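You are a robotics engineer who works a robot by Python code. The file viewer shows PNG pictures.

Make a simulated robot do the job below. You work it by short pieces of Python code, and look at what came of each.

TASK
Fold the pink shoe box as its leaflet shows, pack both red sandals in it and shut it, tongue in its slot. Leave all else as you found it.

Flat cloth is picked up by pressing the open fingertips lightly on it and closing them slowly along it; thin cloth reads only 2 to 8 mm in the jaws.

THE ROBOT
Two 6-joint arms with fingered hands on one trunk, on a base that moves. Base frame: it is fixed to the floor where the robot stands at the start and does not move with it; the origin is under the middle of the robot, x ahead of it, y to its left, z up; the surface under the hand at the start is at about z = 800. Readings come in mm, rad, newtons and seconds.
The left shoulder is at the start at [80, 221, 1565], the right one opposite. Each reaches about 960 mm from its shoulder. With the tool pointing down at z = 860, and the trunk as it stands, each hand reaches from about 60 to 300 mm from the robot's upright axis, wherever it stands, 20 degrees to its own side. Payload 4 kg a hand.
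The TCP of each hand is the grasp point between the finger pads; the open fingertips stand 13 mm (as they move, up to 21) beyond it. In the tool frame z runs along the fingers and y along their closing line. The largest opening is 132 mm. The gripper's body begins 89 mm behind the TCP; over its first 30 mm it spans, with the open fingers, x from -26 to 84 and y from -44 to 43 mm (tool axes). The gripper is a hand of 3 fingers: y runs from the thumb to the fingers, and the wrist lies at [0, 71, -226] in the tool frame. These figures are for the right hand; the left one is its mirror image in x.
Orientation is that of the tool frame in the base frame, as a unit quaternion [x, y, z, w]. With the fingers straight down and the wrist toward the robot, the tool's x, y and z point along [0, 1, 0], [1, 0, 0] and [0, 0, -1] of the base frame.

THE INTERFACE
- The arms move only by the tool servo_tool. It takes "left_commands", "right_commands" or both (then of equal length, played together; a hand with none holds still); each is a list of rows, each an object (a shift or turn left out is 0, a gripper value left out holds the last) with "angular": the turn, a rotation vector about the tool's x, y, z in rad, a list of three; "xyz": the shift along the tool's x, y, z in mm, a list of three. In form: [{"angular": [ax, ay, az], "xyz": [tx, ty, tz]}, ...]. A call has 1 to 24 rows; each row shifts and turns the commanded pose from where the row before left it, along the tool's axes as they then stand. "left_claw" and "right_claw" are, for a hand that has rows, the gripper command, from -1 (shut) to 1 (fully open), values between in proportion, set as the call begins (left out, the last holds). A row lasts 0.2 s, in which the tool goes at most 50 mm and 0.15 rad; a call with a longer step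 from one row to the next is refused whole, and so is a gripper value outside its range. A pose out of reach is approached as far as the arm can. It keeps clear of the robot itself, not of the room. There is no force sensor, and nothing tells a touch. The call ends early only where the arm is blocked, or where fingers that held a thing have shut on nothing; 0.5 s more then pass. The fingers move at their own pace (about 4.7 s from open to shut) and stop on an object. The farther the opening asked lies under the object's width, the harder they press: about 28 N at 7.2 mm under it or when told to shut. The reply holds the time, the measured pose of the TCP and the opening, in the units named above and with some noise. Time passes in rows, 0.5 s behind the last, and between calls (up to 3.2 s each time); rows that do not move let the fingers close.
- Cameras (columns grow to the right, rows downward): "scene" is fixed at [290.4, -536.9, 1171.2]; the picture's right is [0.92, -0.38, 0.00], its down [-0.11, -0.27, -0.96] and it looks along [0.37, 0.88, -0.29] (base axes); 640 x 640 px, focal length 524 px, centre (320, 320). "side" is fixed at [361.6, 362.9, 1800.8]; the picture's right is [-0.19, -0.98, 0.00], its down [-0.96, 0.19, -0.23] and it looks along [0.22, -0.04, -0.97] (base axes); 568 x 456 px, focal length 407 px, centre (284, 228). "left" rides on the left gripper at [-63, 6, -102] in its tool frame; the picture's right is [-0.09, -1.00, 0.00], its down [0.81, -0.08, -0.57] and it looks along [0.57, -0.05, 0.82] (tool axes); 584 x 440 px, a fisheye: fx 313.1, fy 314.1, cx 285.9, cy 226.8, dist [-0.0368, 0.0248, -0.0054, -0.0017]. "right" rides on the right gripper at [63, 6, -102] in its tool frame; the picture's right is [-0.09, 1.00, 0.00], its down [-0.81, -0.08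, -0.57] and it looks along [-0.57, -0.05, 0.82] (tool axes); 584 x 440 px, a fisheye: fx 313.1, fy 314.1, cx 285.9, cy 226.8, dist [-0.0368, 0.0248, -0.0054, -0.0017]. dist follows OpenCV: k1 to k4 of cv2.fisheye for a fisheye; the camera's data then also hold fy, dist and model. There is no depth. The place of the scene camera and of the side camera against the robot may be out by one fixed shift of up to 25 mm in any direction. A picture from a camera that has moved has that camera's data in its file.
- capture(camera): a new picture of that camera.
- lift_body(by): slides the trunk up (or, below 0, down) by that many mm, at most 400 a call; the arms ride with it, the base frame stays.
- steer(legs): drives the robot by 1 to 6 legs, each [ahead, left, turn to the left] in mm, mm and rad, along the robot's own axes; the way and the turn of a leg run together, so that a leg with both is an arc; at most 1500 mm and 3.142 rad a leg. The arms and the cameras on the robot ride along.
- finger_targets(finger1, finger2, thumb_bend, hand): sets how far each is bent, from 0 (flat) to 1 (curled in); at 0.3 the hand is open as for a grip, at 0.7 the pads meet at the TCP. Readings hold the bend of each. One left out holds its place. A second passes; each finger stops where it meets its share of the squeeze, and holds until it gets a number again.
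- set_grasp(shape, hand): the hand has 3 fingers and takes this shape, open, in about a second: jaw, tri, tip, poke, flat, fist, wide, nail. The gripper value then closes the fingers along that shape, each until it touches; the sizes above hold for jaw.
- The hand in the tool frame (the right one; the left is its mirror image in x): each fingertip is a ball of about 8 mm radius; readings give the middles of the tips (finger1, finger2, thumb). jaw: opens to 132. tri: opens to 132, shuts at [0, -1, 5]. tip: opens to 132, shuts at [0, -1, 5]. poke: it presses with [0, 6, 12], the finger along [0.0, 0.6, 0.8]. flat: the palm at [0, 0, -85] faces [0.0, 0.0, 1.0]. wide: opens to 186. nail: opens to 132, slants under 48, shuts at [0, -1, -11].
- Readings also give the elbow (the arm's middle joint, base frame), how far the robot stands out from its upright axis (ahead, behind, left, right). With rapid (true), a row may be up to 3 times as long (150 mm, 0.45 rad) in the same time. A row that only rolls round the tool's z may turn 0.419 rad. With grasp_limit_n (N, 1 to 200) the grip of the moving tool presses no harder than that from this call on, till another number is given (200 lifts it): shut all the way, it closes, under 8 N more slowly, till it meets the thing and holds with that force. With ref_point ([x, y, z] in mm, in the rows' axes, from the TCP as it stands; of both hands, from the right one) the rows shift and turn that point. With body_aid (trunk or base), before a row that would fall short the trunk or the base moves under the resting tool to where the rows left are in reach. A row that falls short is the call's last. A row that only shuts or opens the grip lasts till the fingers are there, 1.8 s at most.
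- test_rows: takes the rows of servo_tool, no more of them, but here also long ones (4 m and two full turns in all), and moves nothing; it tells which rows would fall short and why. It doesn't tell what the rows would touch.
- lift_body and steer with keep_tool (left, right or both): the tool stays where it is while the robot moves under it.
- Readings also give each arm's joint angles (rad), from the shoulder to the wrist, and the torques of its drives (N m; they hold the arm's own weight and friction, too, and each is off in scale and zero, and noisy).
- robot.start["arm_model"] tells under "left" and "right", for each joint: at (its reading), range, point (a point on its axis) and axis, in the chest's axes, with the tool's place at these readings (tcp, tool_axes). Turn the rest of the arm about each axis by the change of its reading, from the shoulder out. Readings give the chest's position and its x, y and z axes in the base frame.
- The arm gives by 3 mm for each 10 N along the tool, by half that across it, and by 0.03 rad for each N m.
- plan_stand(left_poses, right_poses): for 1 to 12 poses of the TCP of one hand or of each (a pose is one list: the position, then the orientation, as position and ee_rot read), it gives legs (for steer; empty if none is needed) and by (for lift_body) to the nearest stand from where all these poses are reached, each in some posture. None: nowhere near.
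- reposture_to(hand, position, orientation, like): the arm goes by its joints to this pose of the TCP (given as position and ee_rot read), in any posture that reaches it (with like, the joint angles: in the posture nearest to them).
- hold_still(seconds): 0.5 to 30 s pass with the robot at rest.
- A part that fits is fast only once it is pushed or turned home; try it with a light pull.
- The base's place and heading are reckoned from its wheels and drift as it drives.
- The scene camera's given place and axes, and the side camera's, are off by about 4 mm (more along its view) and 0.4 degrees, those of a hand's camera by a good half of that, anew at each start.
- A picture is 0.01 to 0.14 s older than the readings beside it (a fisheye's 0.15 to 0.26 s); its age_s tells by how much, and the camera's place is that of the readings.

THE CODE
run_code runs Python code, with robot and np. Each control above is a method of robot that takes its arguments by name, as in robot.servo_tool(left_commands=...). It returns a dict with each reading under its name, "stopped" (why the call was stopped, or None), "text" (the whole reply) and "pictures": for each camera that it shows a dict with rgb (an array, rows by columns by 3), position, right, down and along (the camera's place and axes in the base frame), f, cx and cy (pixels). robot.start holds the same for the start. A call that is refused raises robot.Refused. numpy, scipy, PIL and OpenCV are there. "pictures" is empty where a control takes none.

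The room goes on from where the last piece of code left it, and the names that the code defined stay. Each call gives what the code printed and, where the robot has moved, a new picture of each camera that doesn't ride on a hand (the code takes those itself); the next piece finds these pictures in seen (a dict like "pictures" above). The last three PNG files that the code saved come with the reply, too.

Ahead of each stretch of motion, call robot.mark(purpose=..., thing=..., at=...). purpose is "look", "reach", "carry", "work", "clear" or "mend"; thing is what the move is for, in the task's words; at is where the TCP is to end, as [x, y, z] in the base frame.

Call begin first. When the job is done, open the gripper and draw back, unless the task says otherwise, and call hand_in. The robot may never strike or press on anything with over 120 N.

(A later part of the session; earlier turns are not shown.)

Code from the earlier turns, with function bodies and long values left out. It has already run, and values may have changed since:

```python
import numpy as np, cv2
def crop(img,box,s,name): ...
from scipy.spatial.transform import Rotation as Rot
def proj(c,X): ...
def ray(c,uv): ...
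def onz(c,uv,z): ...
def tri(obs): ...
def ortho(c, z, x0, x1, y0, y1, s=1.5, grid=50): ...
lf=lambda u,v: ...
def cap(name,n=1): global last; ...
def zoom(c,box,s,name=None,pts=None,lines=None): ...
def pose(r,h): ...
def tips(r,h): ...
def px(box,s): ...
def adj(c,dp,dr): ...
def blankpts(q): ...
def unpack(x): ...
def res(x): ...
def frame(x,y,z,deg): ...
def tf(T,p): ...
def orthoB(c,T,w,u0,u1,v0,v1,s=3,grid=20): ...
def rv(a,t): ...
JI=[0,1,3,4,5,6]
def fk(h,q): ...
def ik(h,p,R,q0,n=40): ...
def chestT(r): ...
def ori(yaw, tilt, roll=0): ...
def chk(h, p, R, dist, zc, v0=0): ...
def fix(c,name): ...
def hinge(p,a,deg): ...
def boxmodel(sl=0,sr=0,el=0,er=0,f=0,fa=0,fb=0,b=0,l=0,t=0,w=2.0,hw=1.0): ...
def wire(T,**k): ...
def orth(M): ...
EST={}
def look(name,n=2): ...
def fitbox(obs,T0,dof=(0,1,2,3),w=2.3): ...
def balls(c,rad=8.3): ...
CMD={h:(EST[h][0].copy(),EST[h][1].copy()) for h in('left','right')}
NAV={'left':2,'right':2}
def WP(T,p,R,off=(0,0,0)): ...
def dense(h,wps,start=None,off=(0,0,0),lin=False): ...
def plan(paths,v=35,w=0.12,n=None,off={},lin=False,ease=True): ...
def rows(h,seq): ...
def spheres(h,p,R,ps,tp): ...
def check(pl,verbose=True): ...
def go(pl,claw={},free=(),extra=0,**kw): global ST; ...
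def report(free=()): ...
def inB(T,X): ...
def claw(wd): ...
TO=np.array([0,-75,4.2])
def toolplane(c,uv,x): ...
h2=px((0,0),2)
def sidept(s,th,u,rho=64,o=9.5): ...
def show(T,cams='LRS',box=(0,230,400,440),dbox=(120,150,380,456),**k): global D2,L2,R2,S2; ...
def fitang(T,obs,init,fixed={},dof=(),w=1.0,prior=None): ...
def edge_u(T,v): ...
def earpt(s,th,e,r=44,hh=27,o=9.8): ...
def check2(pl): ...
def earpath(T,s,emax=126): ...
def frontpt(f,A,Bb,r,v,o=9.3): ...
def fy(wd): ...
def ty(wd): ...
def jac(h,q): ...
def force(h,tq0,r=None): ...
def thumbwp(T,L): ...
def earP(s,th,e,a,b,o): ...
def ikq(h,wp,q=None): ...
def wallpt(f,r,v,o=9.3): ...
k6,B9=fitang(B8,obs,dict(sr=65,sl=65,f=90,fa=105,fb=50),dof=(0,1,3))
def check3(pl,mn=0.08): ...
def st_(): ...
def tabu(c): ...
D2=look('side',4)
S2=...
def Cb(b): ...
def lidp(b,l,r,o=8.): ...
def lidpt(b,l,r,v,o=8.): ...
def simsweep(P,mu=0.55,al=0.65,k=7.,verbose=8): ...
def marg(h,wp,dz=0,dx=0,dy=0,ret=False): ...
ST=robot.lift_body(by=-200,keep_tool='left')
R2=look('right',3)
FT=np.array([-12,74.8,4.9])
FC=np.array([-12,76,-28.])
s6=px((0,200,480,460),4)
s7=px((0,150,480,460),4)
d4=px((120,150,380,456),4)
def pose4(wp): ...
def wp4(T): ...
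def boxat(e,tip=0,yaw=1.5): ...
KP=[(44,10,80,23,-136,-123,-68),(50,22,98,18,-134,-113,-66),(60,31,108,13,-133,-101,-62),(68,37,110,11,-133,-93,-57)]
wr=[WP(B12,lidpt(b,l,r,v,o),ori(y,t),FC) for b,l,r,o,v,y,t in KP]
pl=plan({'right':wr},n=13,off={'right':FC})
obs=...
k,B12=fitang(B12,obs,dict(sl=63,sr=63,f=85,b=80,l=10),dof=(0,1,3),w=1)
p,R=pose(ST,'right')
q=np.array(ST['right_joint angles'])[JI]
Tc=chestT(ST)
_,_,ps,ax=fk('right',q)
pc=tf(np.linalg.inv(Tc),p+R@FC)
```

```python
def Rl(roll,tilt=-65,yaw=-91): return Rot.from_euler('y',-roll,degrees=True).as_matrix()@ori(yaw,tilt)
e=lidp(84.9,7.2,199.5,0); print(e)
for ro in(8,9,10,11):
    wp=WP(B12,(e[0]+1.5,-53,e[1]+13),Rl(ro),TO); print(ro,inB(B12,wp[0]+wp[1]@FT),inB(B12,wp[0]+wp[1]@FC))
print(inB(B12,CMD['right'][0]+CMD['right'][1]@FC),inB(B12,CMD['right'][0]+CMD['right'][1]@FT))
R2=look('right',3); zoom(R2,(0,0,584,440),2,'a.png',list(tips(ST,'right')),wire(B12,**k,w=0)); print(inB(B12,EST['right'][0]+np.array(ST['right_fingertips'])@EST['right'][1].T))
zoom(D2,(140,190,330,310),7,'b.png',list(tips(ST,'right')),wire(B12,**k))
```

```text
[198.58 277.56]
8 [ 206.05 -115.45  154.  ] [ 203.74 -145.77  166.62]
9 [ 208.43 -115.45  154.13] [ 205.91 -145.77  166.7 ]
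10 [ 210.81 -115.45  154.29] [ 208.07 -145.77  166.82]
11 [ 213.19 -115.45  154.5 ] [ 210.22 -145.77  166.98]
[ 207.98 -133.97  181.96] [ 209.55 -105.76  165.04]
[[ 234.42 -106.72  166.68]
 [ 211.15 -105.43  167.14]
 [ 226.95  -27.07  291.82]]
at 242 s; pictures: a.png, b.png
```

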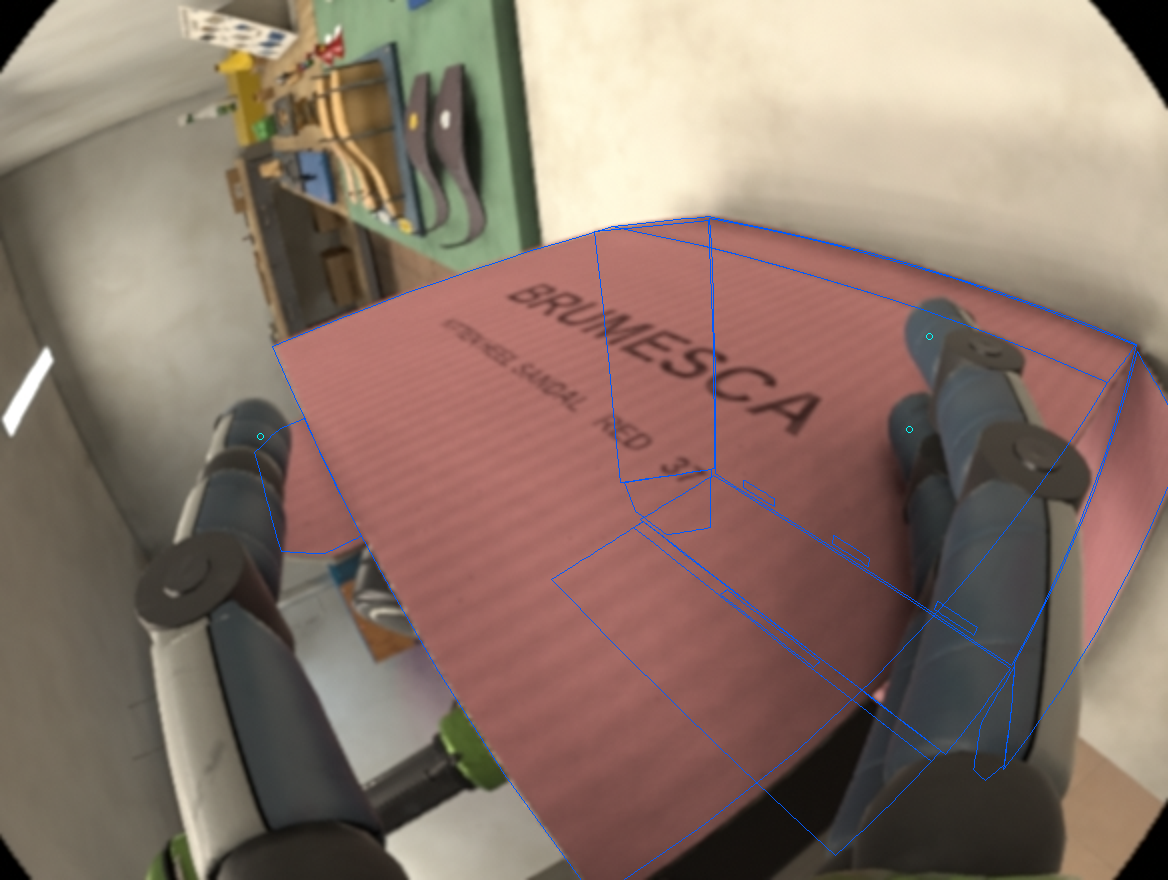

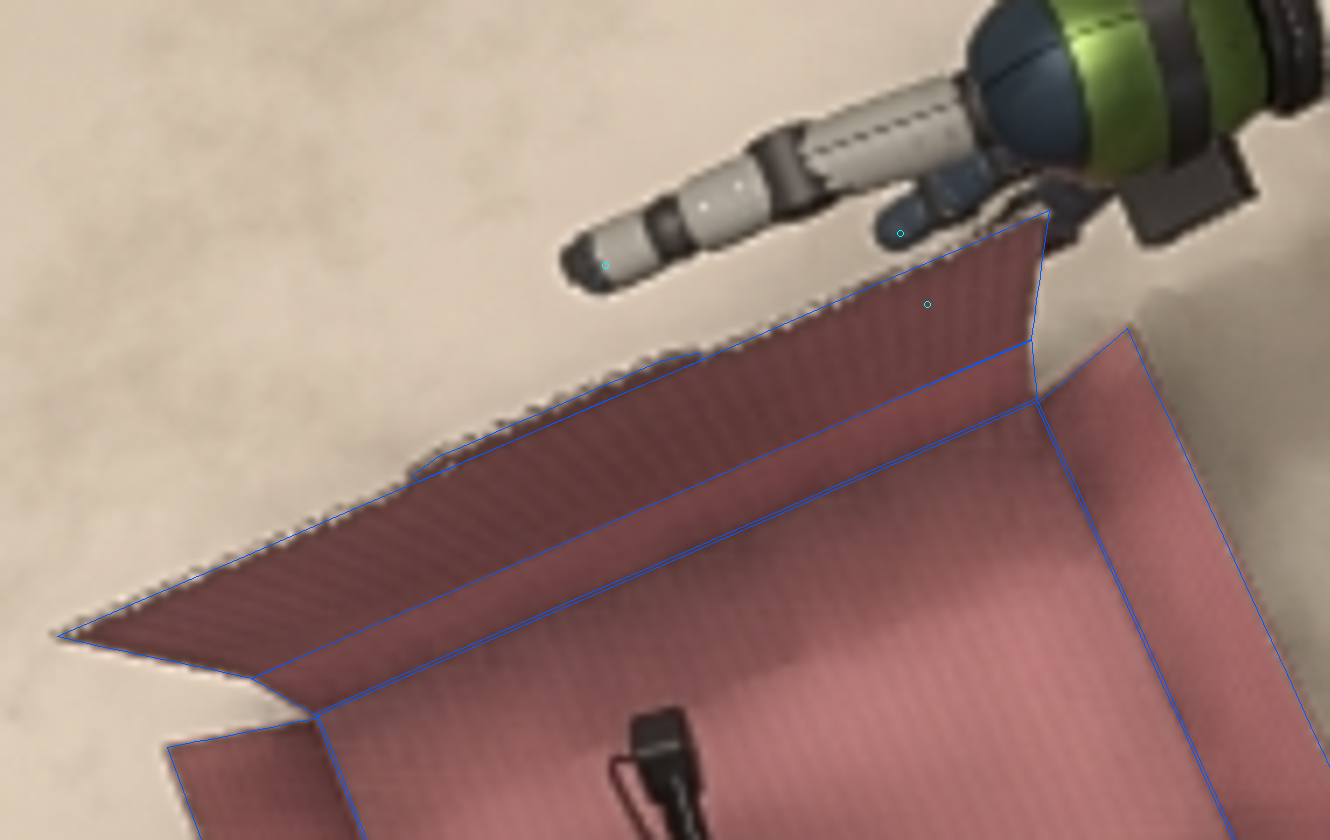

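```python
bias=np.array([-1.3,0,-1.5])
wr=[WP(B12,np.array([216,-52,292])+bias,Rl(4,-64,-92),TO),WP(B12,np.array([e[0]+1.0,-55,e[1]+14])+bias,Rl(10.7),TO)]
pl=plan({'right':wr},n=5,off={'right':TO})
if check3(pl,0.1)>-50:
    robot.mark(purpose='reach',thing='top edge of the shoe box lid',at=wr[-1][0].tolist())
    go(pl); print(inB(B12,tips(ST,'right')).round(1))
    R2=look('right',3); D2=look('side',3); S2=look('scene',3)
    zoom(R2,(0,0,584,440),2,'a.png',list(tips(ST,'right')),wire(B12,**k,w=0)); zoom(D2,(140,190,330,310),7,'b.png',list(tips(ST,'right')),None); zoom(S2,(150,160,330,380),5,'c.png',list(tips(ST,'right')),wire(B12,**k))
```

```text
right n 5 margin [1.71 1.56 1.08 1.   0.26 1.22] err 0.000 dq 0.07 end [ 0.16  0.57  1.14  1.86 -1.75  1.58]
arm-arm clearance 122 at row 0 (np.int64(2), np.int64(10))
every row is in reach
left p [349.3 427.2 813.6] dev [ 1.2  1.1 10.4] [ 15. -15.   2.] w 131.7 tq [-0.55  0.51 -2.11 -1.45  1.07 -0.7 ]
right p [ 539.7  342.3 1025.2] dev [ 0.  -1.9  0.3] [ 5. -2.  4.] w 131.4 tq [-0.37 15.36  5.89  0.77 -0.27  0.07]
t 243.8 chest z 1336.2
[[ 233.5 -118.7  159.6]
 [ 210.5 -119.   153.4]
 [ 197.9  -57.6  290.2]]
at 244 s; pictures: scene, side, a.png, b.png, c.png
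```

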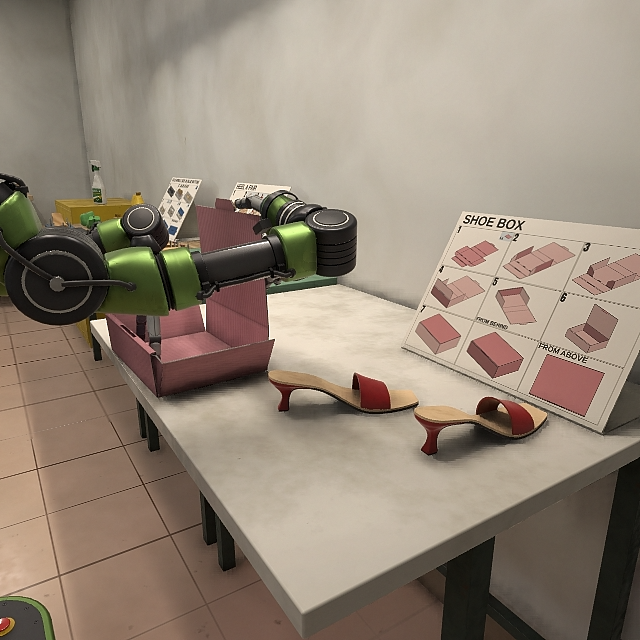

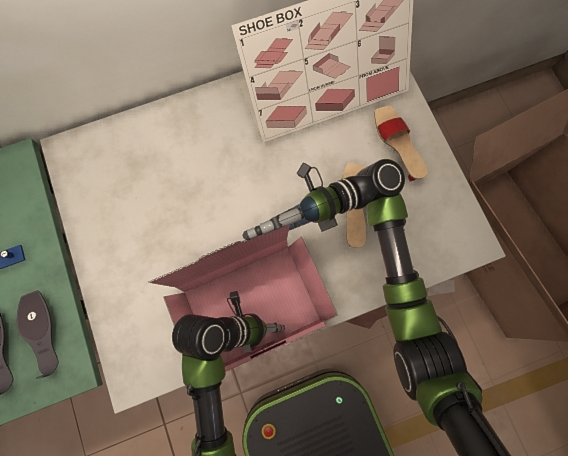

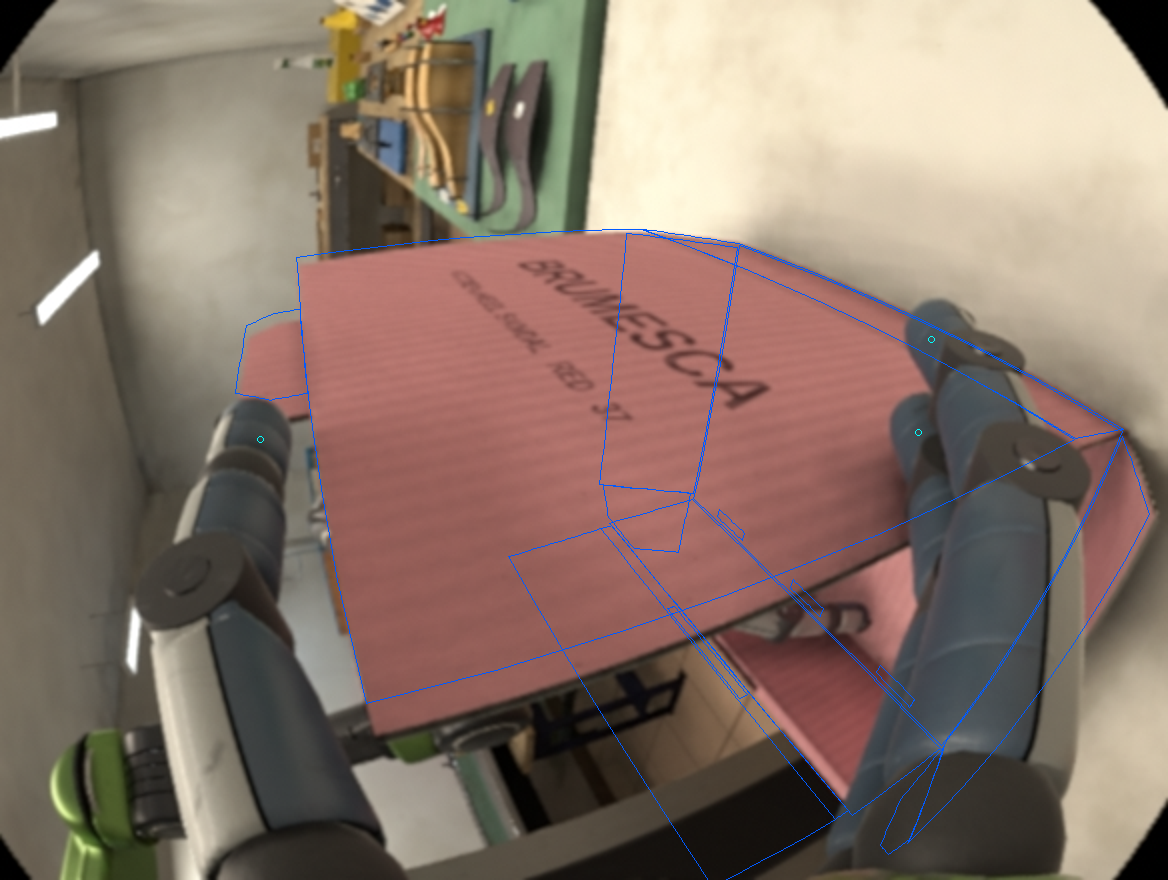

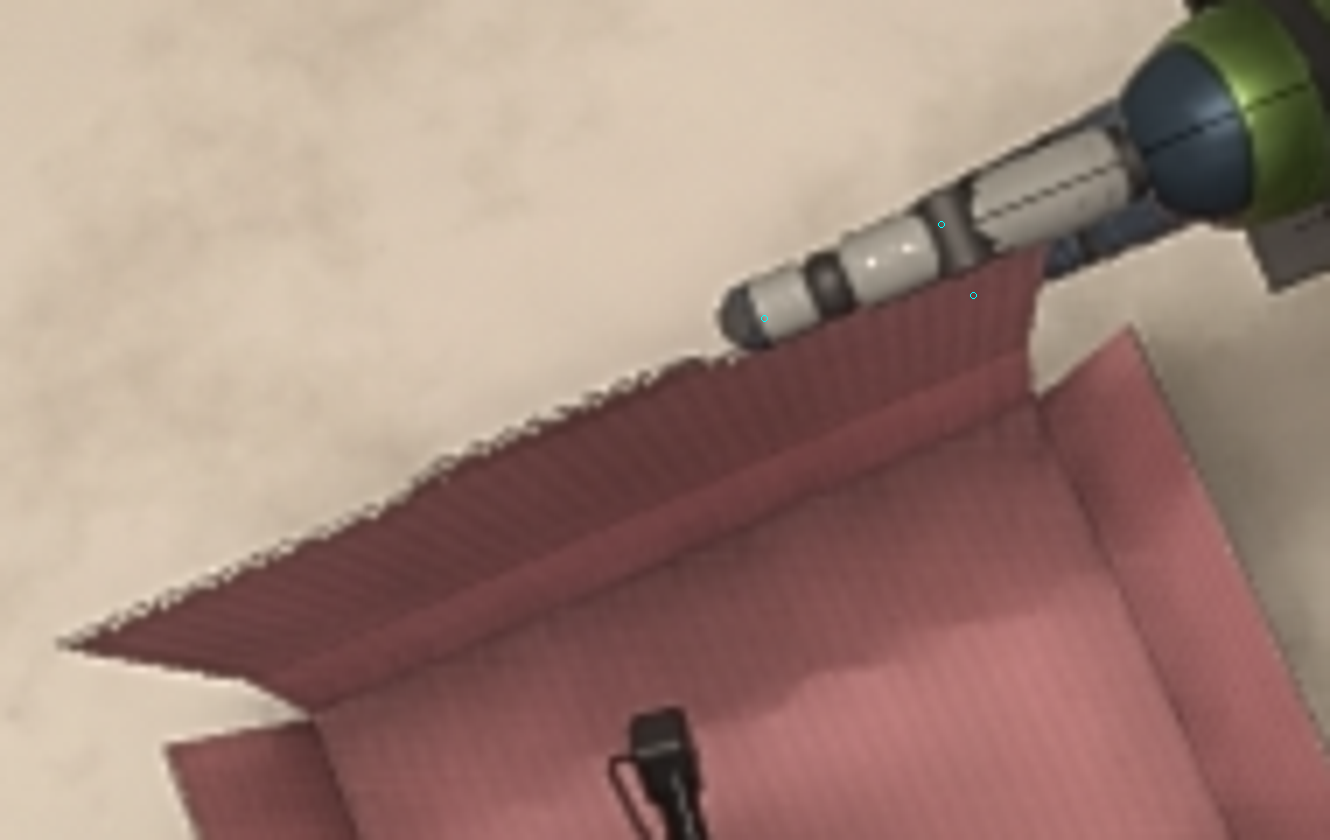

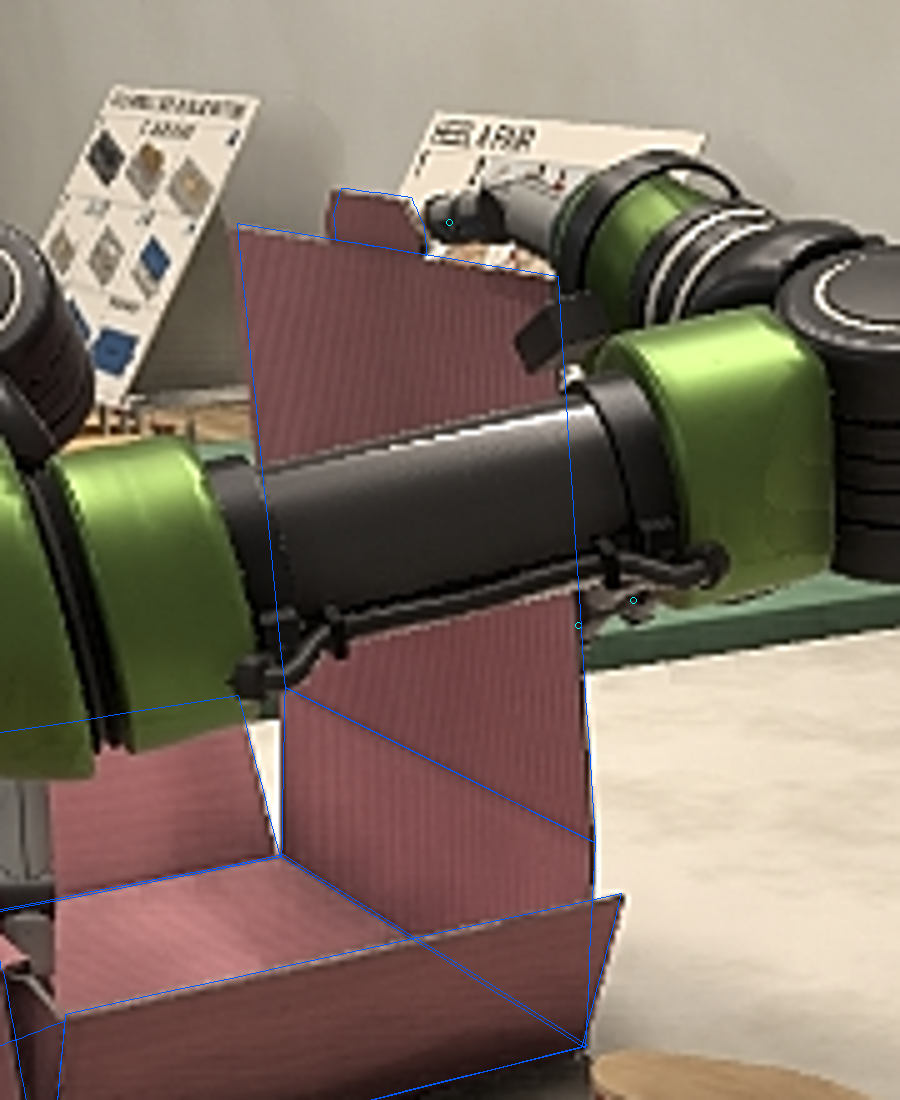

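```python
wr=thumbwp(B12,[((196.8,-55,283),Rl(11.2)),((196.5,-55,279),Rl(13.5)),((196,-55,273.5),Rl(21)),((194,-55,263),Rl(28)),((185,-55,242),Rl(34))])
pl=plan({'right':wr},n=12,off={'right':TO})
print([inB(B12,p+R@TO).round(1).tolist() for p,R in pl['right']])
if check3(pl,0.1)>-50:
    robot.mark(purpose='work',thing='shoe box lid: bend its crease',at=wr[-1][0].tolist())
    go(pl); print(inB(B12,tips(ST,'right')).round(1))
    show(None,'RSD',box=(0,150,480,460))
```

```text
[[197.0, -55.0, 284.2], [196.5, -55.0, 279.3], [196.4, -55.0, 277.2], [196.2, -55.0, 275.8], [196.1, -55.0, 274.3], [195.8, -55.0, 271.9], [195.2, -55.0, 268.8], [194.5, -55.0, 265.0], [193.0, -55.0, 259.6], [189.8, -55.0, 252.0], [186.6, -55.0, 245.4], [185.0, -55.0, 242.0]]
right n 12 margin [1.71 1.57 0.97 1.   0.12 1.44] err 0.000 dq 0.06 end [ 0.16  0.58  1.    1.81 -1.89  1.05]
arm-arm clearance 110 at row 11 (np.int64(18), np.int64(14))
every row is in reach
left p [349.4 427.4 813.8] dev [ 1.3  1.3 10.6] [ 15. -17.   2.] w 131.8 tq [-0.36  0.44 -1.88 -1.2   0.92 -0.7 ]
right p [551.3 346.9 987.9] dev [0.3 0.2 1.1] [3. 8. 4.] w 132.0 tq [-0.49 15.11  5.02  0.11 -0.25 -0.06]
t 246.7 chest z 1335.1
[[ 269.3 -116.6  136.5]
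 [ 249.7 -115.7  123.2]
 [ 186.1  -55.6  243.4]]
at 247 s; pictures: scene, side, a.png, b.png, c.png
```

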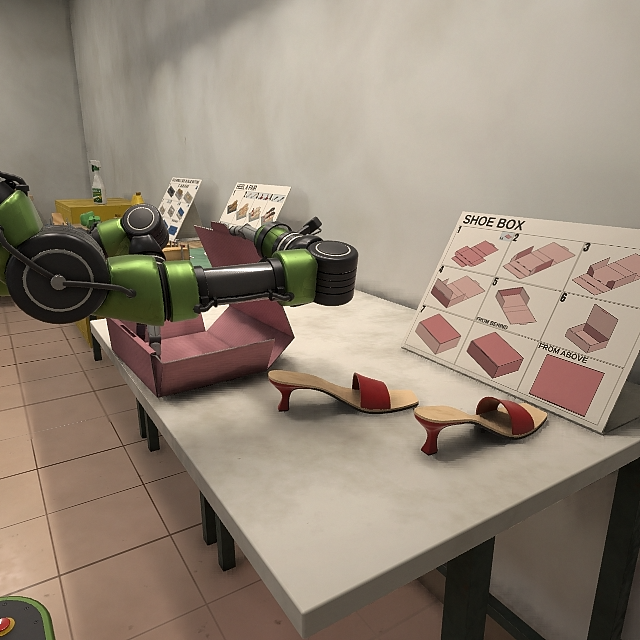

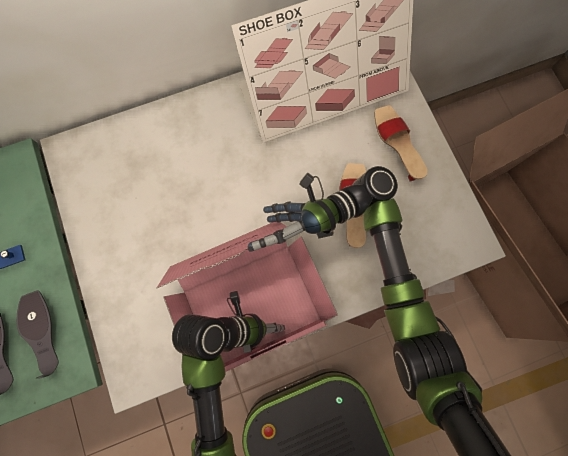

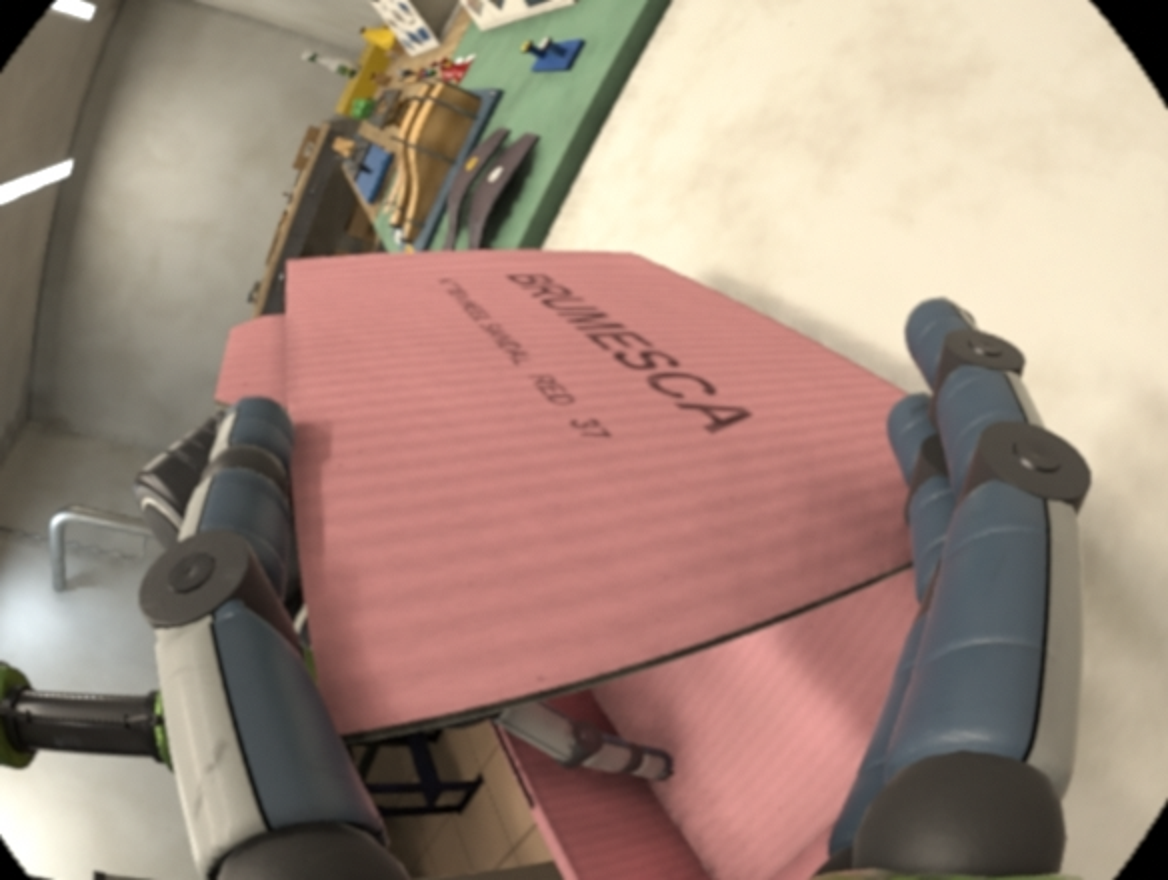

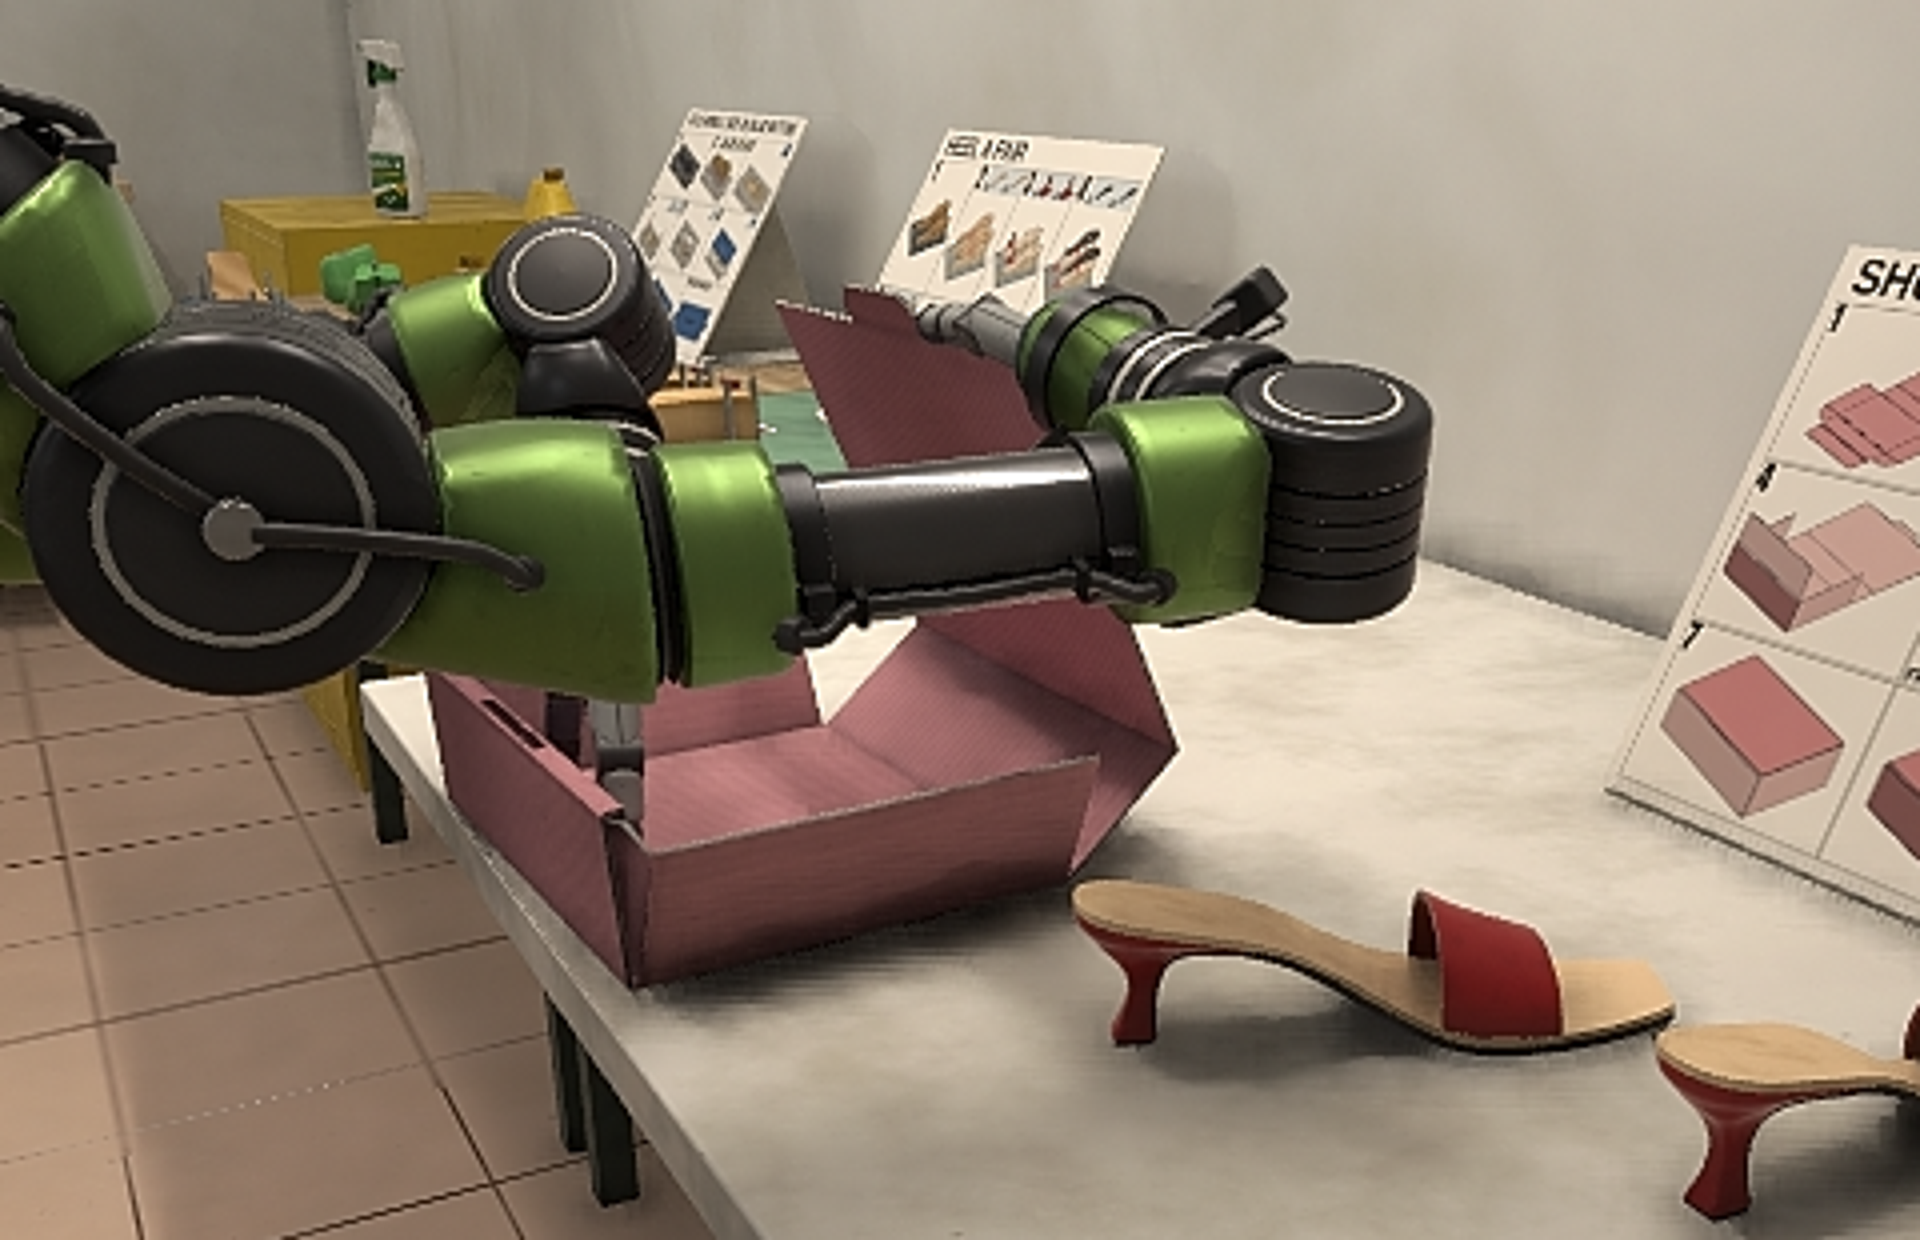

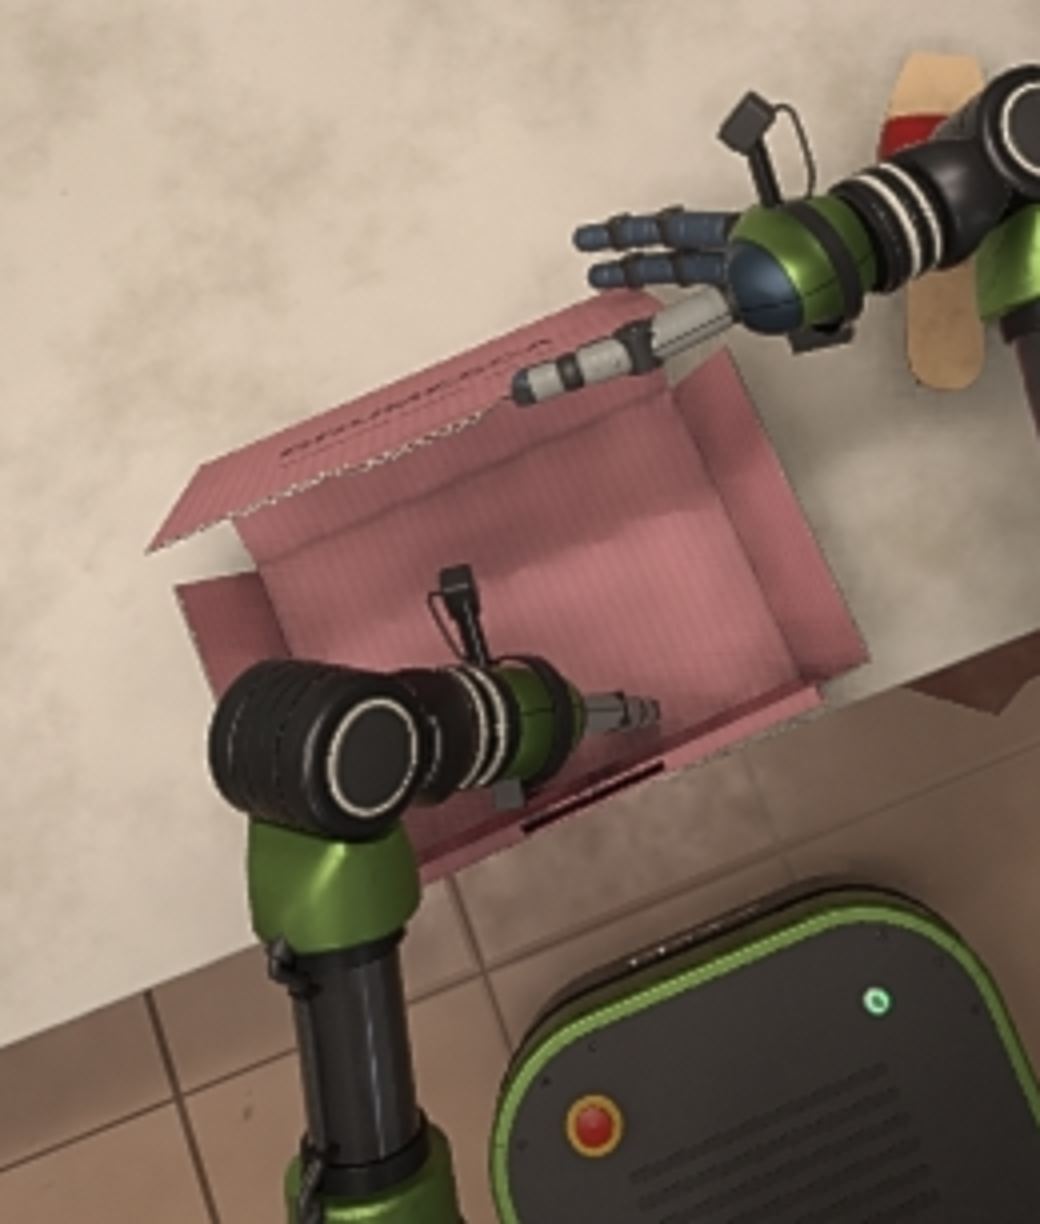

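```python
wl=thumbwp(B12,[((26,-42,30),ori(78.6,0,2)),((16,-30,98),ori(82,0,-18)),((18,110,108),ori(88,0,-27)),((42,200,96),ori(90,0,-27)),((70,204,60),ori(90,0,-27))])
pl=plan({'left':wl},v=32,off={'left':TO})
if check3(pl,0.1)>-50:
    robot.mark(purpose='reach',thing='left side wall of the shoe box',at=wl[-1][0].tolist())
    NAV['left']=0; go(pl,free=('left',)); print(inB(B12,tips(ST,'right')).round(1),inB(B12,tips(ST,'left')).round(1))
    show(None,'LRS',box=(0,150,480,460))
```

```text
left n 15 margin [1.45 0.96 0.24 2.01 0.16 1.09] err 0.000 dq 0.15 end [ 0.4  -0.06  2.05  0.83 -1.76  1.3 ]
arm-arm clearance 88 at row 1 (np.int64(2), np.int64(14))
every row is in reach
left p [321.6 677.9 862.9] dev [-1.2  2.6 -0.8] [ 3.  5. -5.] w 131.1 tq [-0.67  5.65  6.04  0.84  0.29 -0.01]
right p [552.7 347.6 986.5] dev [ 1.7  0.9 -0.3] [2. 0. 3.] w 131.9 tq [ 0.27 16.52  5.9   0.25 -0.18 -0.09]
t 250.9 chest z 1335.1
[[ 271.1 -116.4  135.5]
 [ 251.6 -115.5  122.1]
 [ 187.2  -55.1  241.6]] [[ 80.2 355.9  64.3]
 [ 58.6 354.9  52.8]
 [ 69.2 206.7  58.7]]
at 251 s; pictures: scene, side, a.png, b.png, c.png
```

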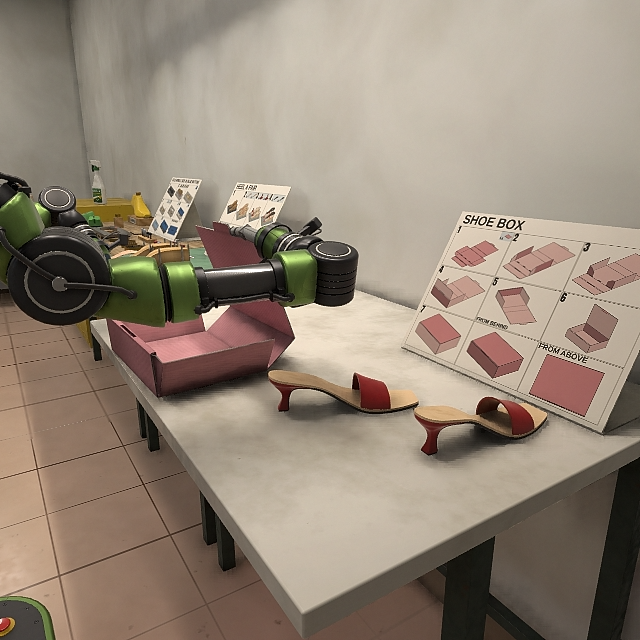

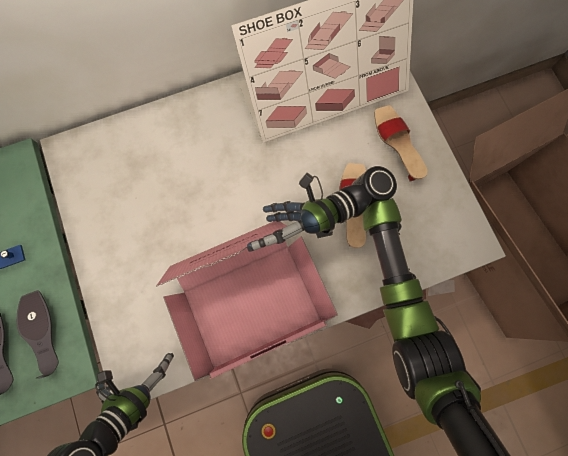

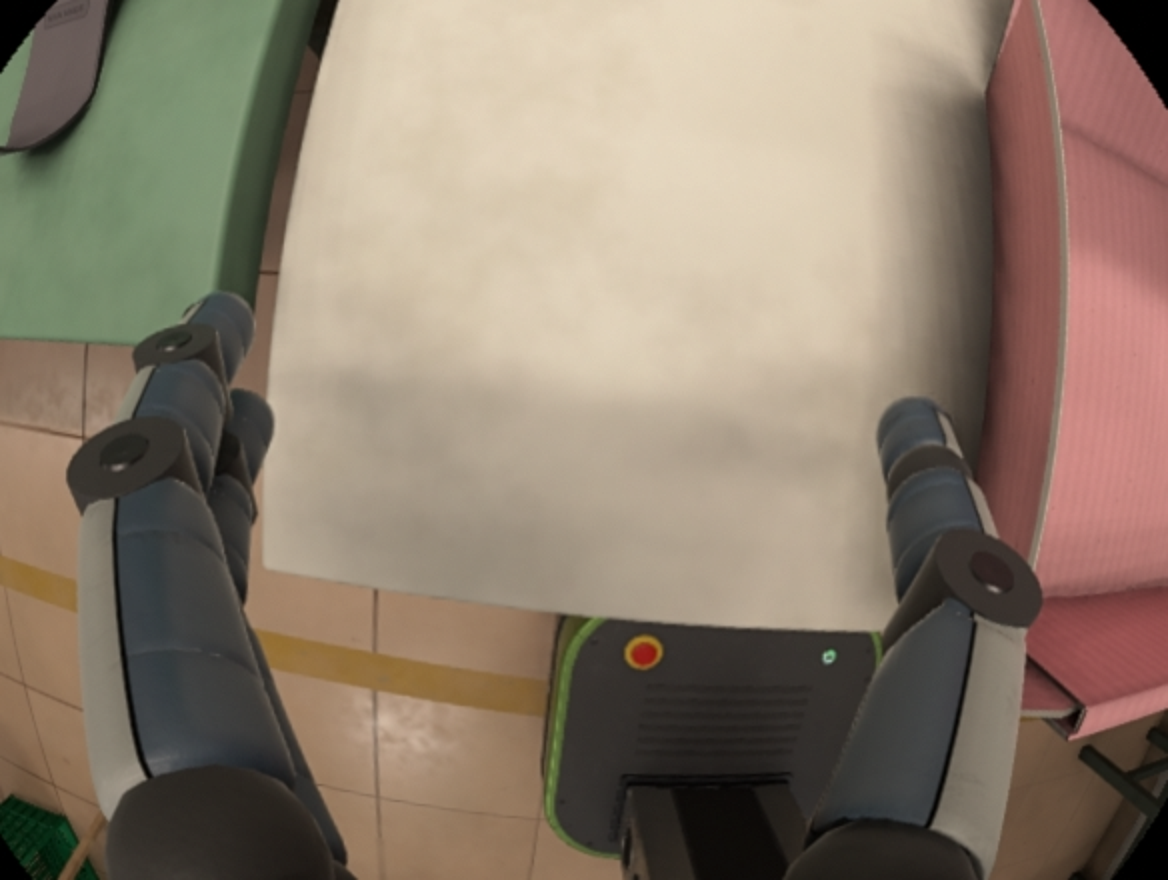

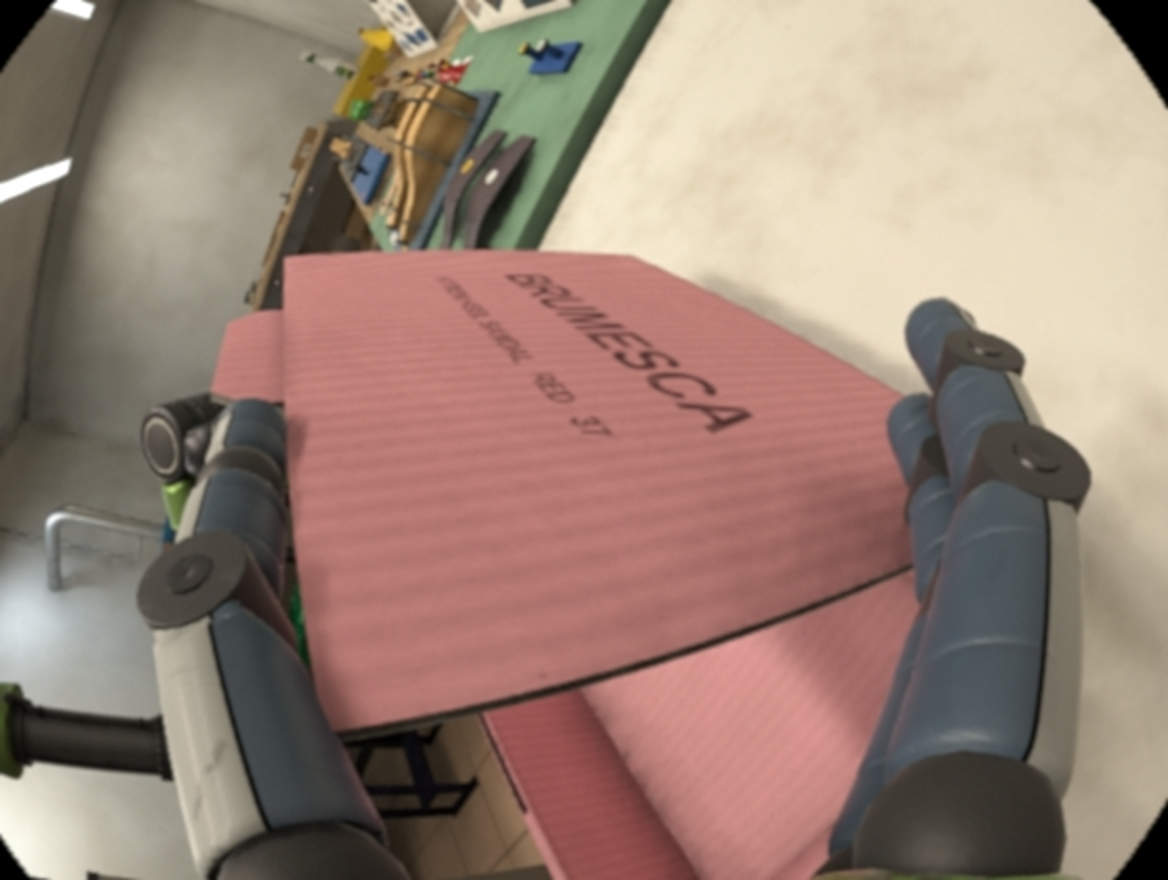

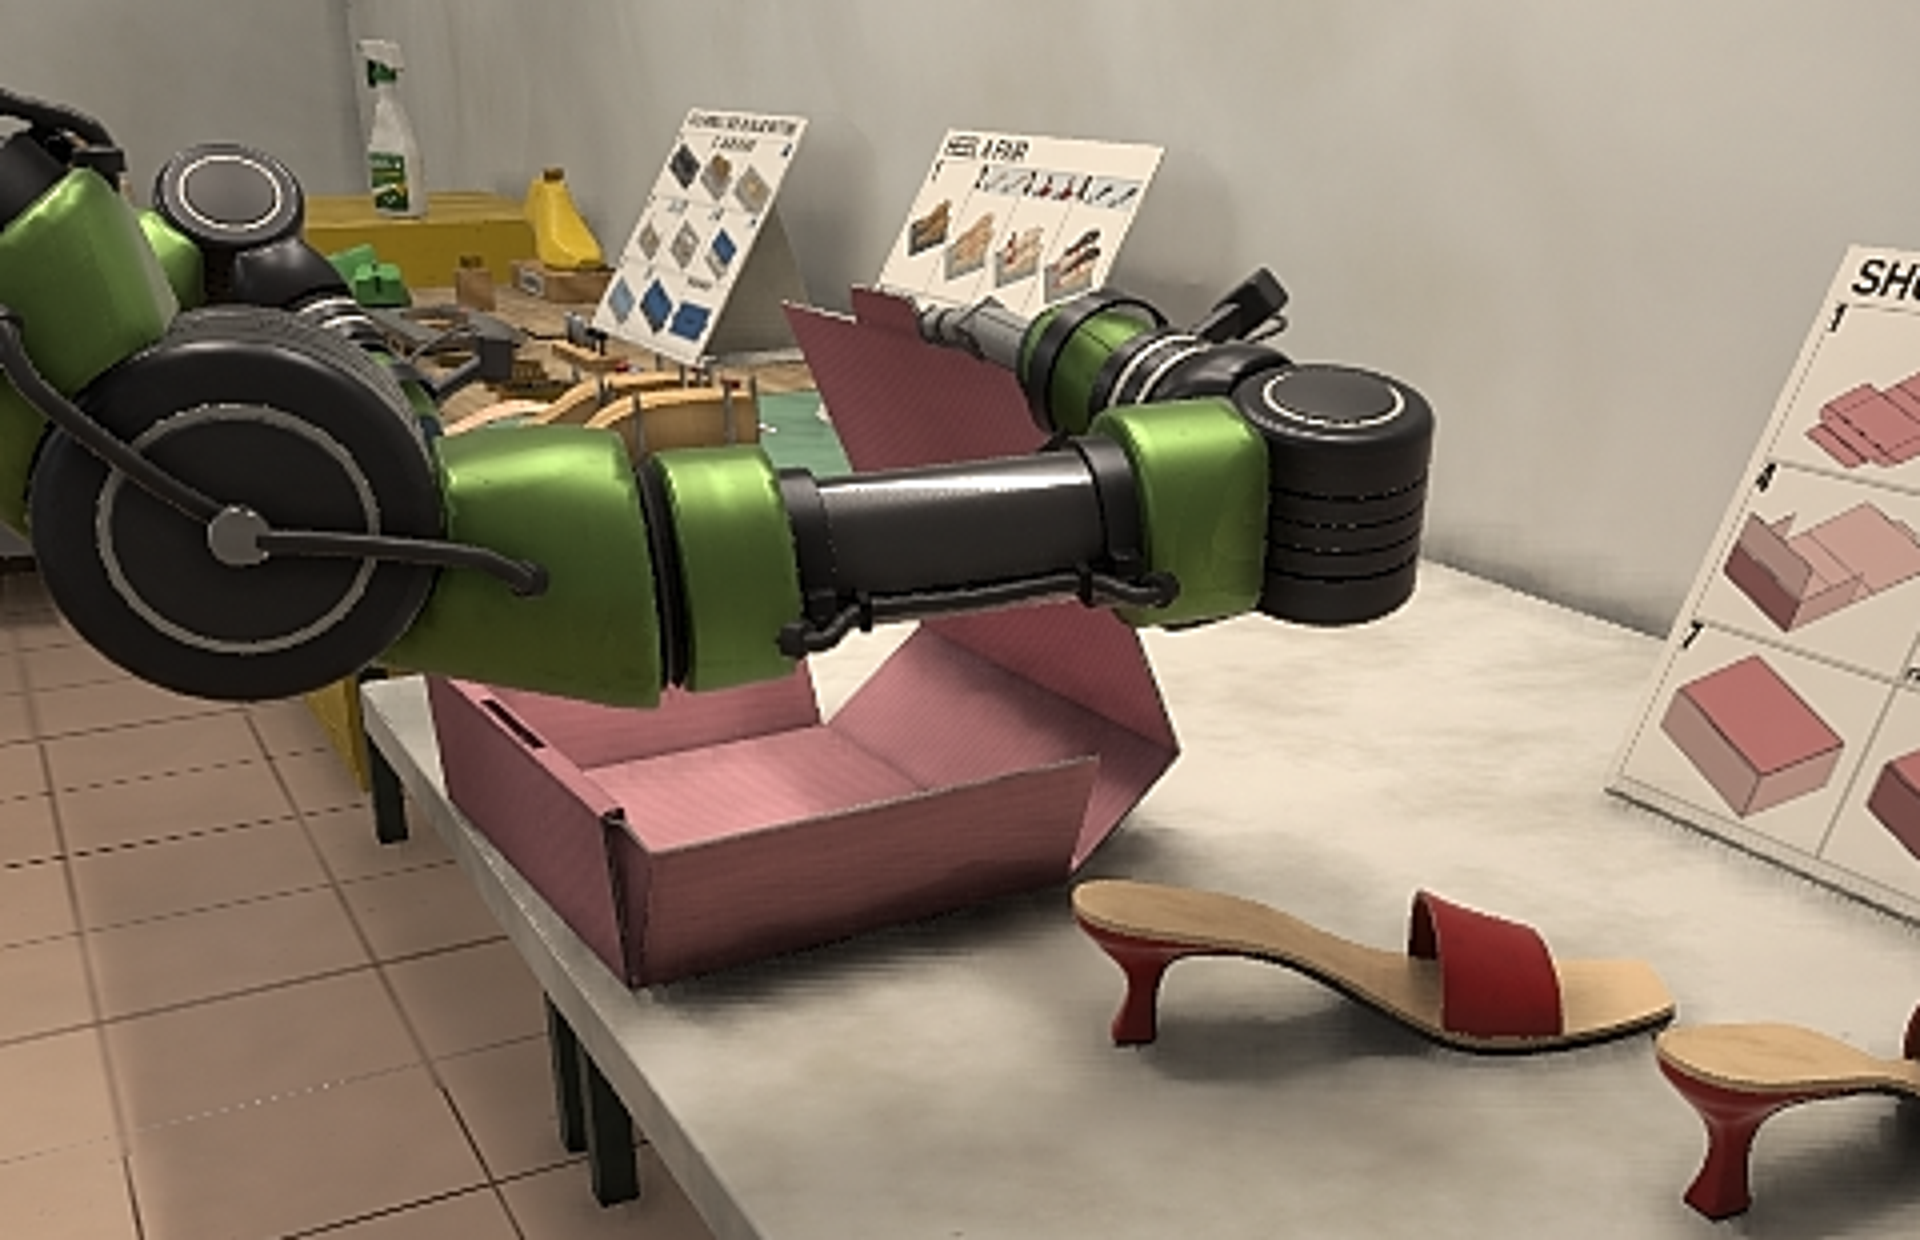

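```python
obs=[(S2,'lid',2,s7(780,300)),(S2,'lid',0,s7(1181,750)),(S2,'sideR',2,s7(1099,756)),(S2,'sideR',3,s7(651,856)),(S2,'front',0,s7(630,989)),(S2,'back',1,s7(826,726)),
     (R2,'lid',2,h2(284,256)),(R2,'lid',3,h2(338,733)),(R2,'lid',1,h2(634,256))]
k,_=fitang(B12,obs,dict(sr=63,b=40,l=70),dof=(0,1,3),w=1); B12=_
def onlid(X,b,l):
    a=np.radians(b+l); d=np.atleast_2d(X)[:,[0,2]]-Cb(b); return np.c_[d@[np.cos(a),np.sin(a)],np.atleast_2d(X)[:,1],d@[np.sin(a),-np.cos(a)]]
p,R=EST['right']; print(onlid(inB(B12,np.vstack([p+np.array(ST['right_fingertips'])@R.T,p+R@FC])),k['b'],k['l']).round(1))
```

```text
{'sr': 64.1, 'b': 37.0, 'l': 73.6} [315.4  388.58 800.    11.99] res [ 1.2  1.   0.6  1.6 -0.1  0.4  0.3 -0.5 -0.3  0.2  0.7 -0.1  2.1  2.5 -0.6 -0.2  0.4  0.4]
[[  78.9 -116.    41.2]
 [  73.2 -115.2   18.3]
 [ 207.8  -55.1   -0.3]
 [  84.7 -146.8   15.3]]
at 251 s; pictures: none, as the robot has not moved
```

```python
from scipy.optimize import brentq
bias=inB(B12,CMD['right'][0]+CMD['right'][1]@TO)-inB(B12,EST['right'][0]+EST['right'][1]@TO); print(bias)
def grip(b,l,yaw,oc=10.):
    def mk(ro): return WP(B12,lidpt(b,l,207.8,-55.5,0),Rl(ro,-65,yaw),TO)
    def f(ro):
        wp=mk(ro); a,c=onlid(inB(B12,np.array([wp[0]+wp[1]@FT,wp[0]+wp[1]@FC])),b,l); s=(-136.5-a[1])/(c[1]-a[1]); return a[2]+s*(c[2]-a[2])-oc
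    ro=brentq(f,b+l-90,b+l-60); wp=mk(ro); print(b,l,ro,onlid(inB(B12,wp[0]+wp[1]@FT),b,l).round(1),inB(B12,wp[0]+wp[1]@[0,71,-226.]).round()); return wp
wr=[grip(39,76,-93),grip(43,82,-97),grip(46,90,-100)]
wr+=[WP(B12,lidpt(b,l,r,v,8.5),Rl(ro,t,y),FT) for b,l,r,v,ro,t,y in[(47,100,72,-115,52,-62,-100),(41,121,71,-113,38,-50,-100),(31,148,70,-111,22,-36,-100)]]
pl=plan({'right':wr},n=16,off={'right':FT})
if check3(pl,0.08)>-50:
    robot.mark(purpose='work',thing='shoe box lid: over-bend its crease',at=wr[-1][0].tolist())
    go(pl); print(inB(B12,tips(ST,'right')).round(1))
    show(None,'LRS',box=(0,150,480,460))
```

```text
[-1.92  0.06 -0.21]
39 76 36.685013993105535 [[  71.5 -117.5   12.6]] [ 181. -325.  202.]
43 82 49.245110908776844 [[  71.1 -116.2   14.5]] [ 142. -324.  176.]
46 90 62.20651478198405 [[  70.8 -115.1   16.2]] [ 112. -322.  143.]
right n 16 margin [1.67 1.35 1.02 1.   0.08 1.56] err 0.000 dq 0.12 end [ 0.03  0.27  1.51  1.37 -1.42  1.44]
arm-arm clearance 236 at row 15 (np.int64(14), np.int64(14))
every row is in reach
at 251 s; pictures: scene, side
```

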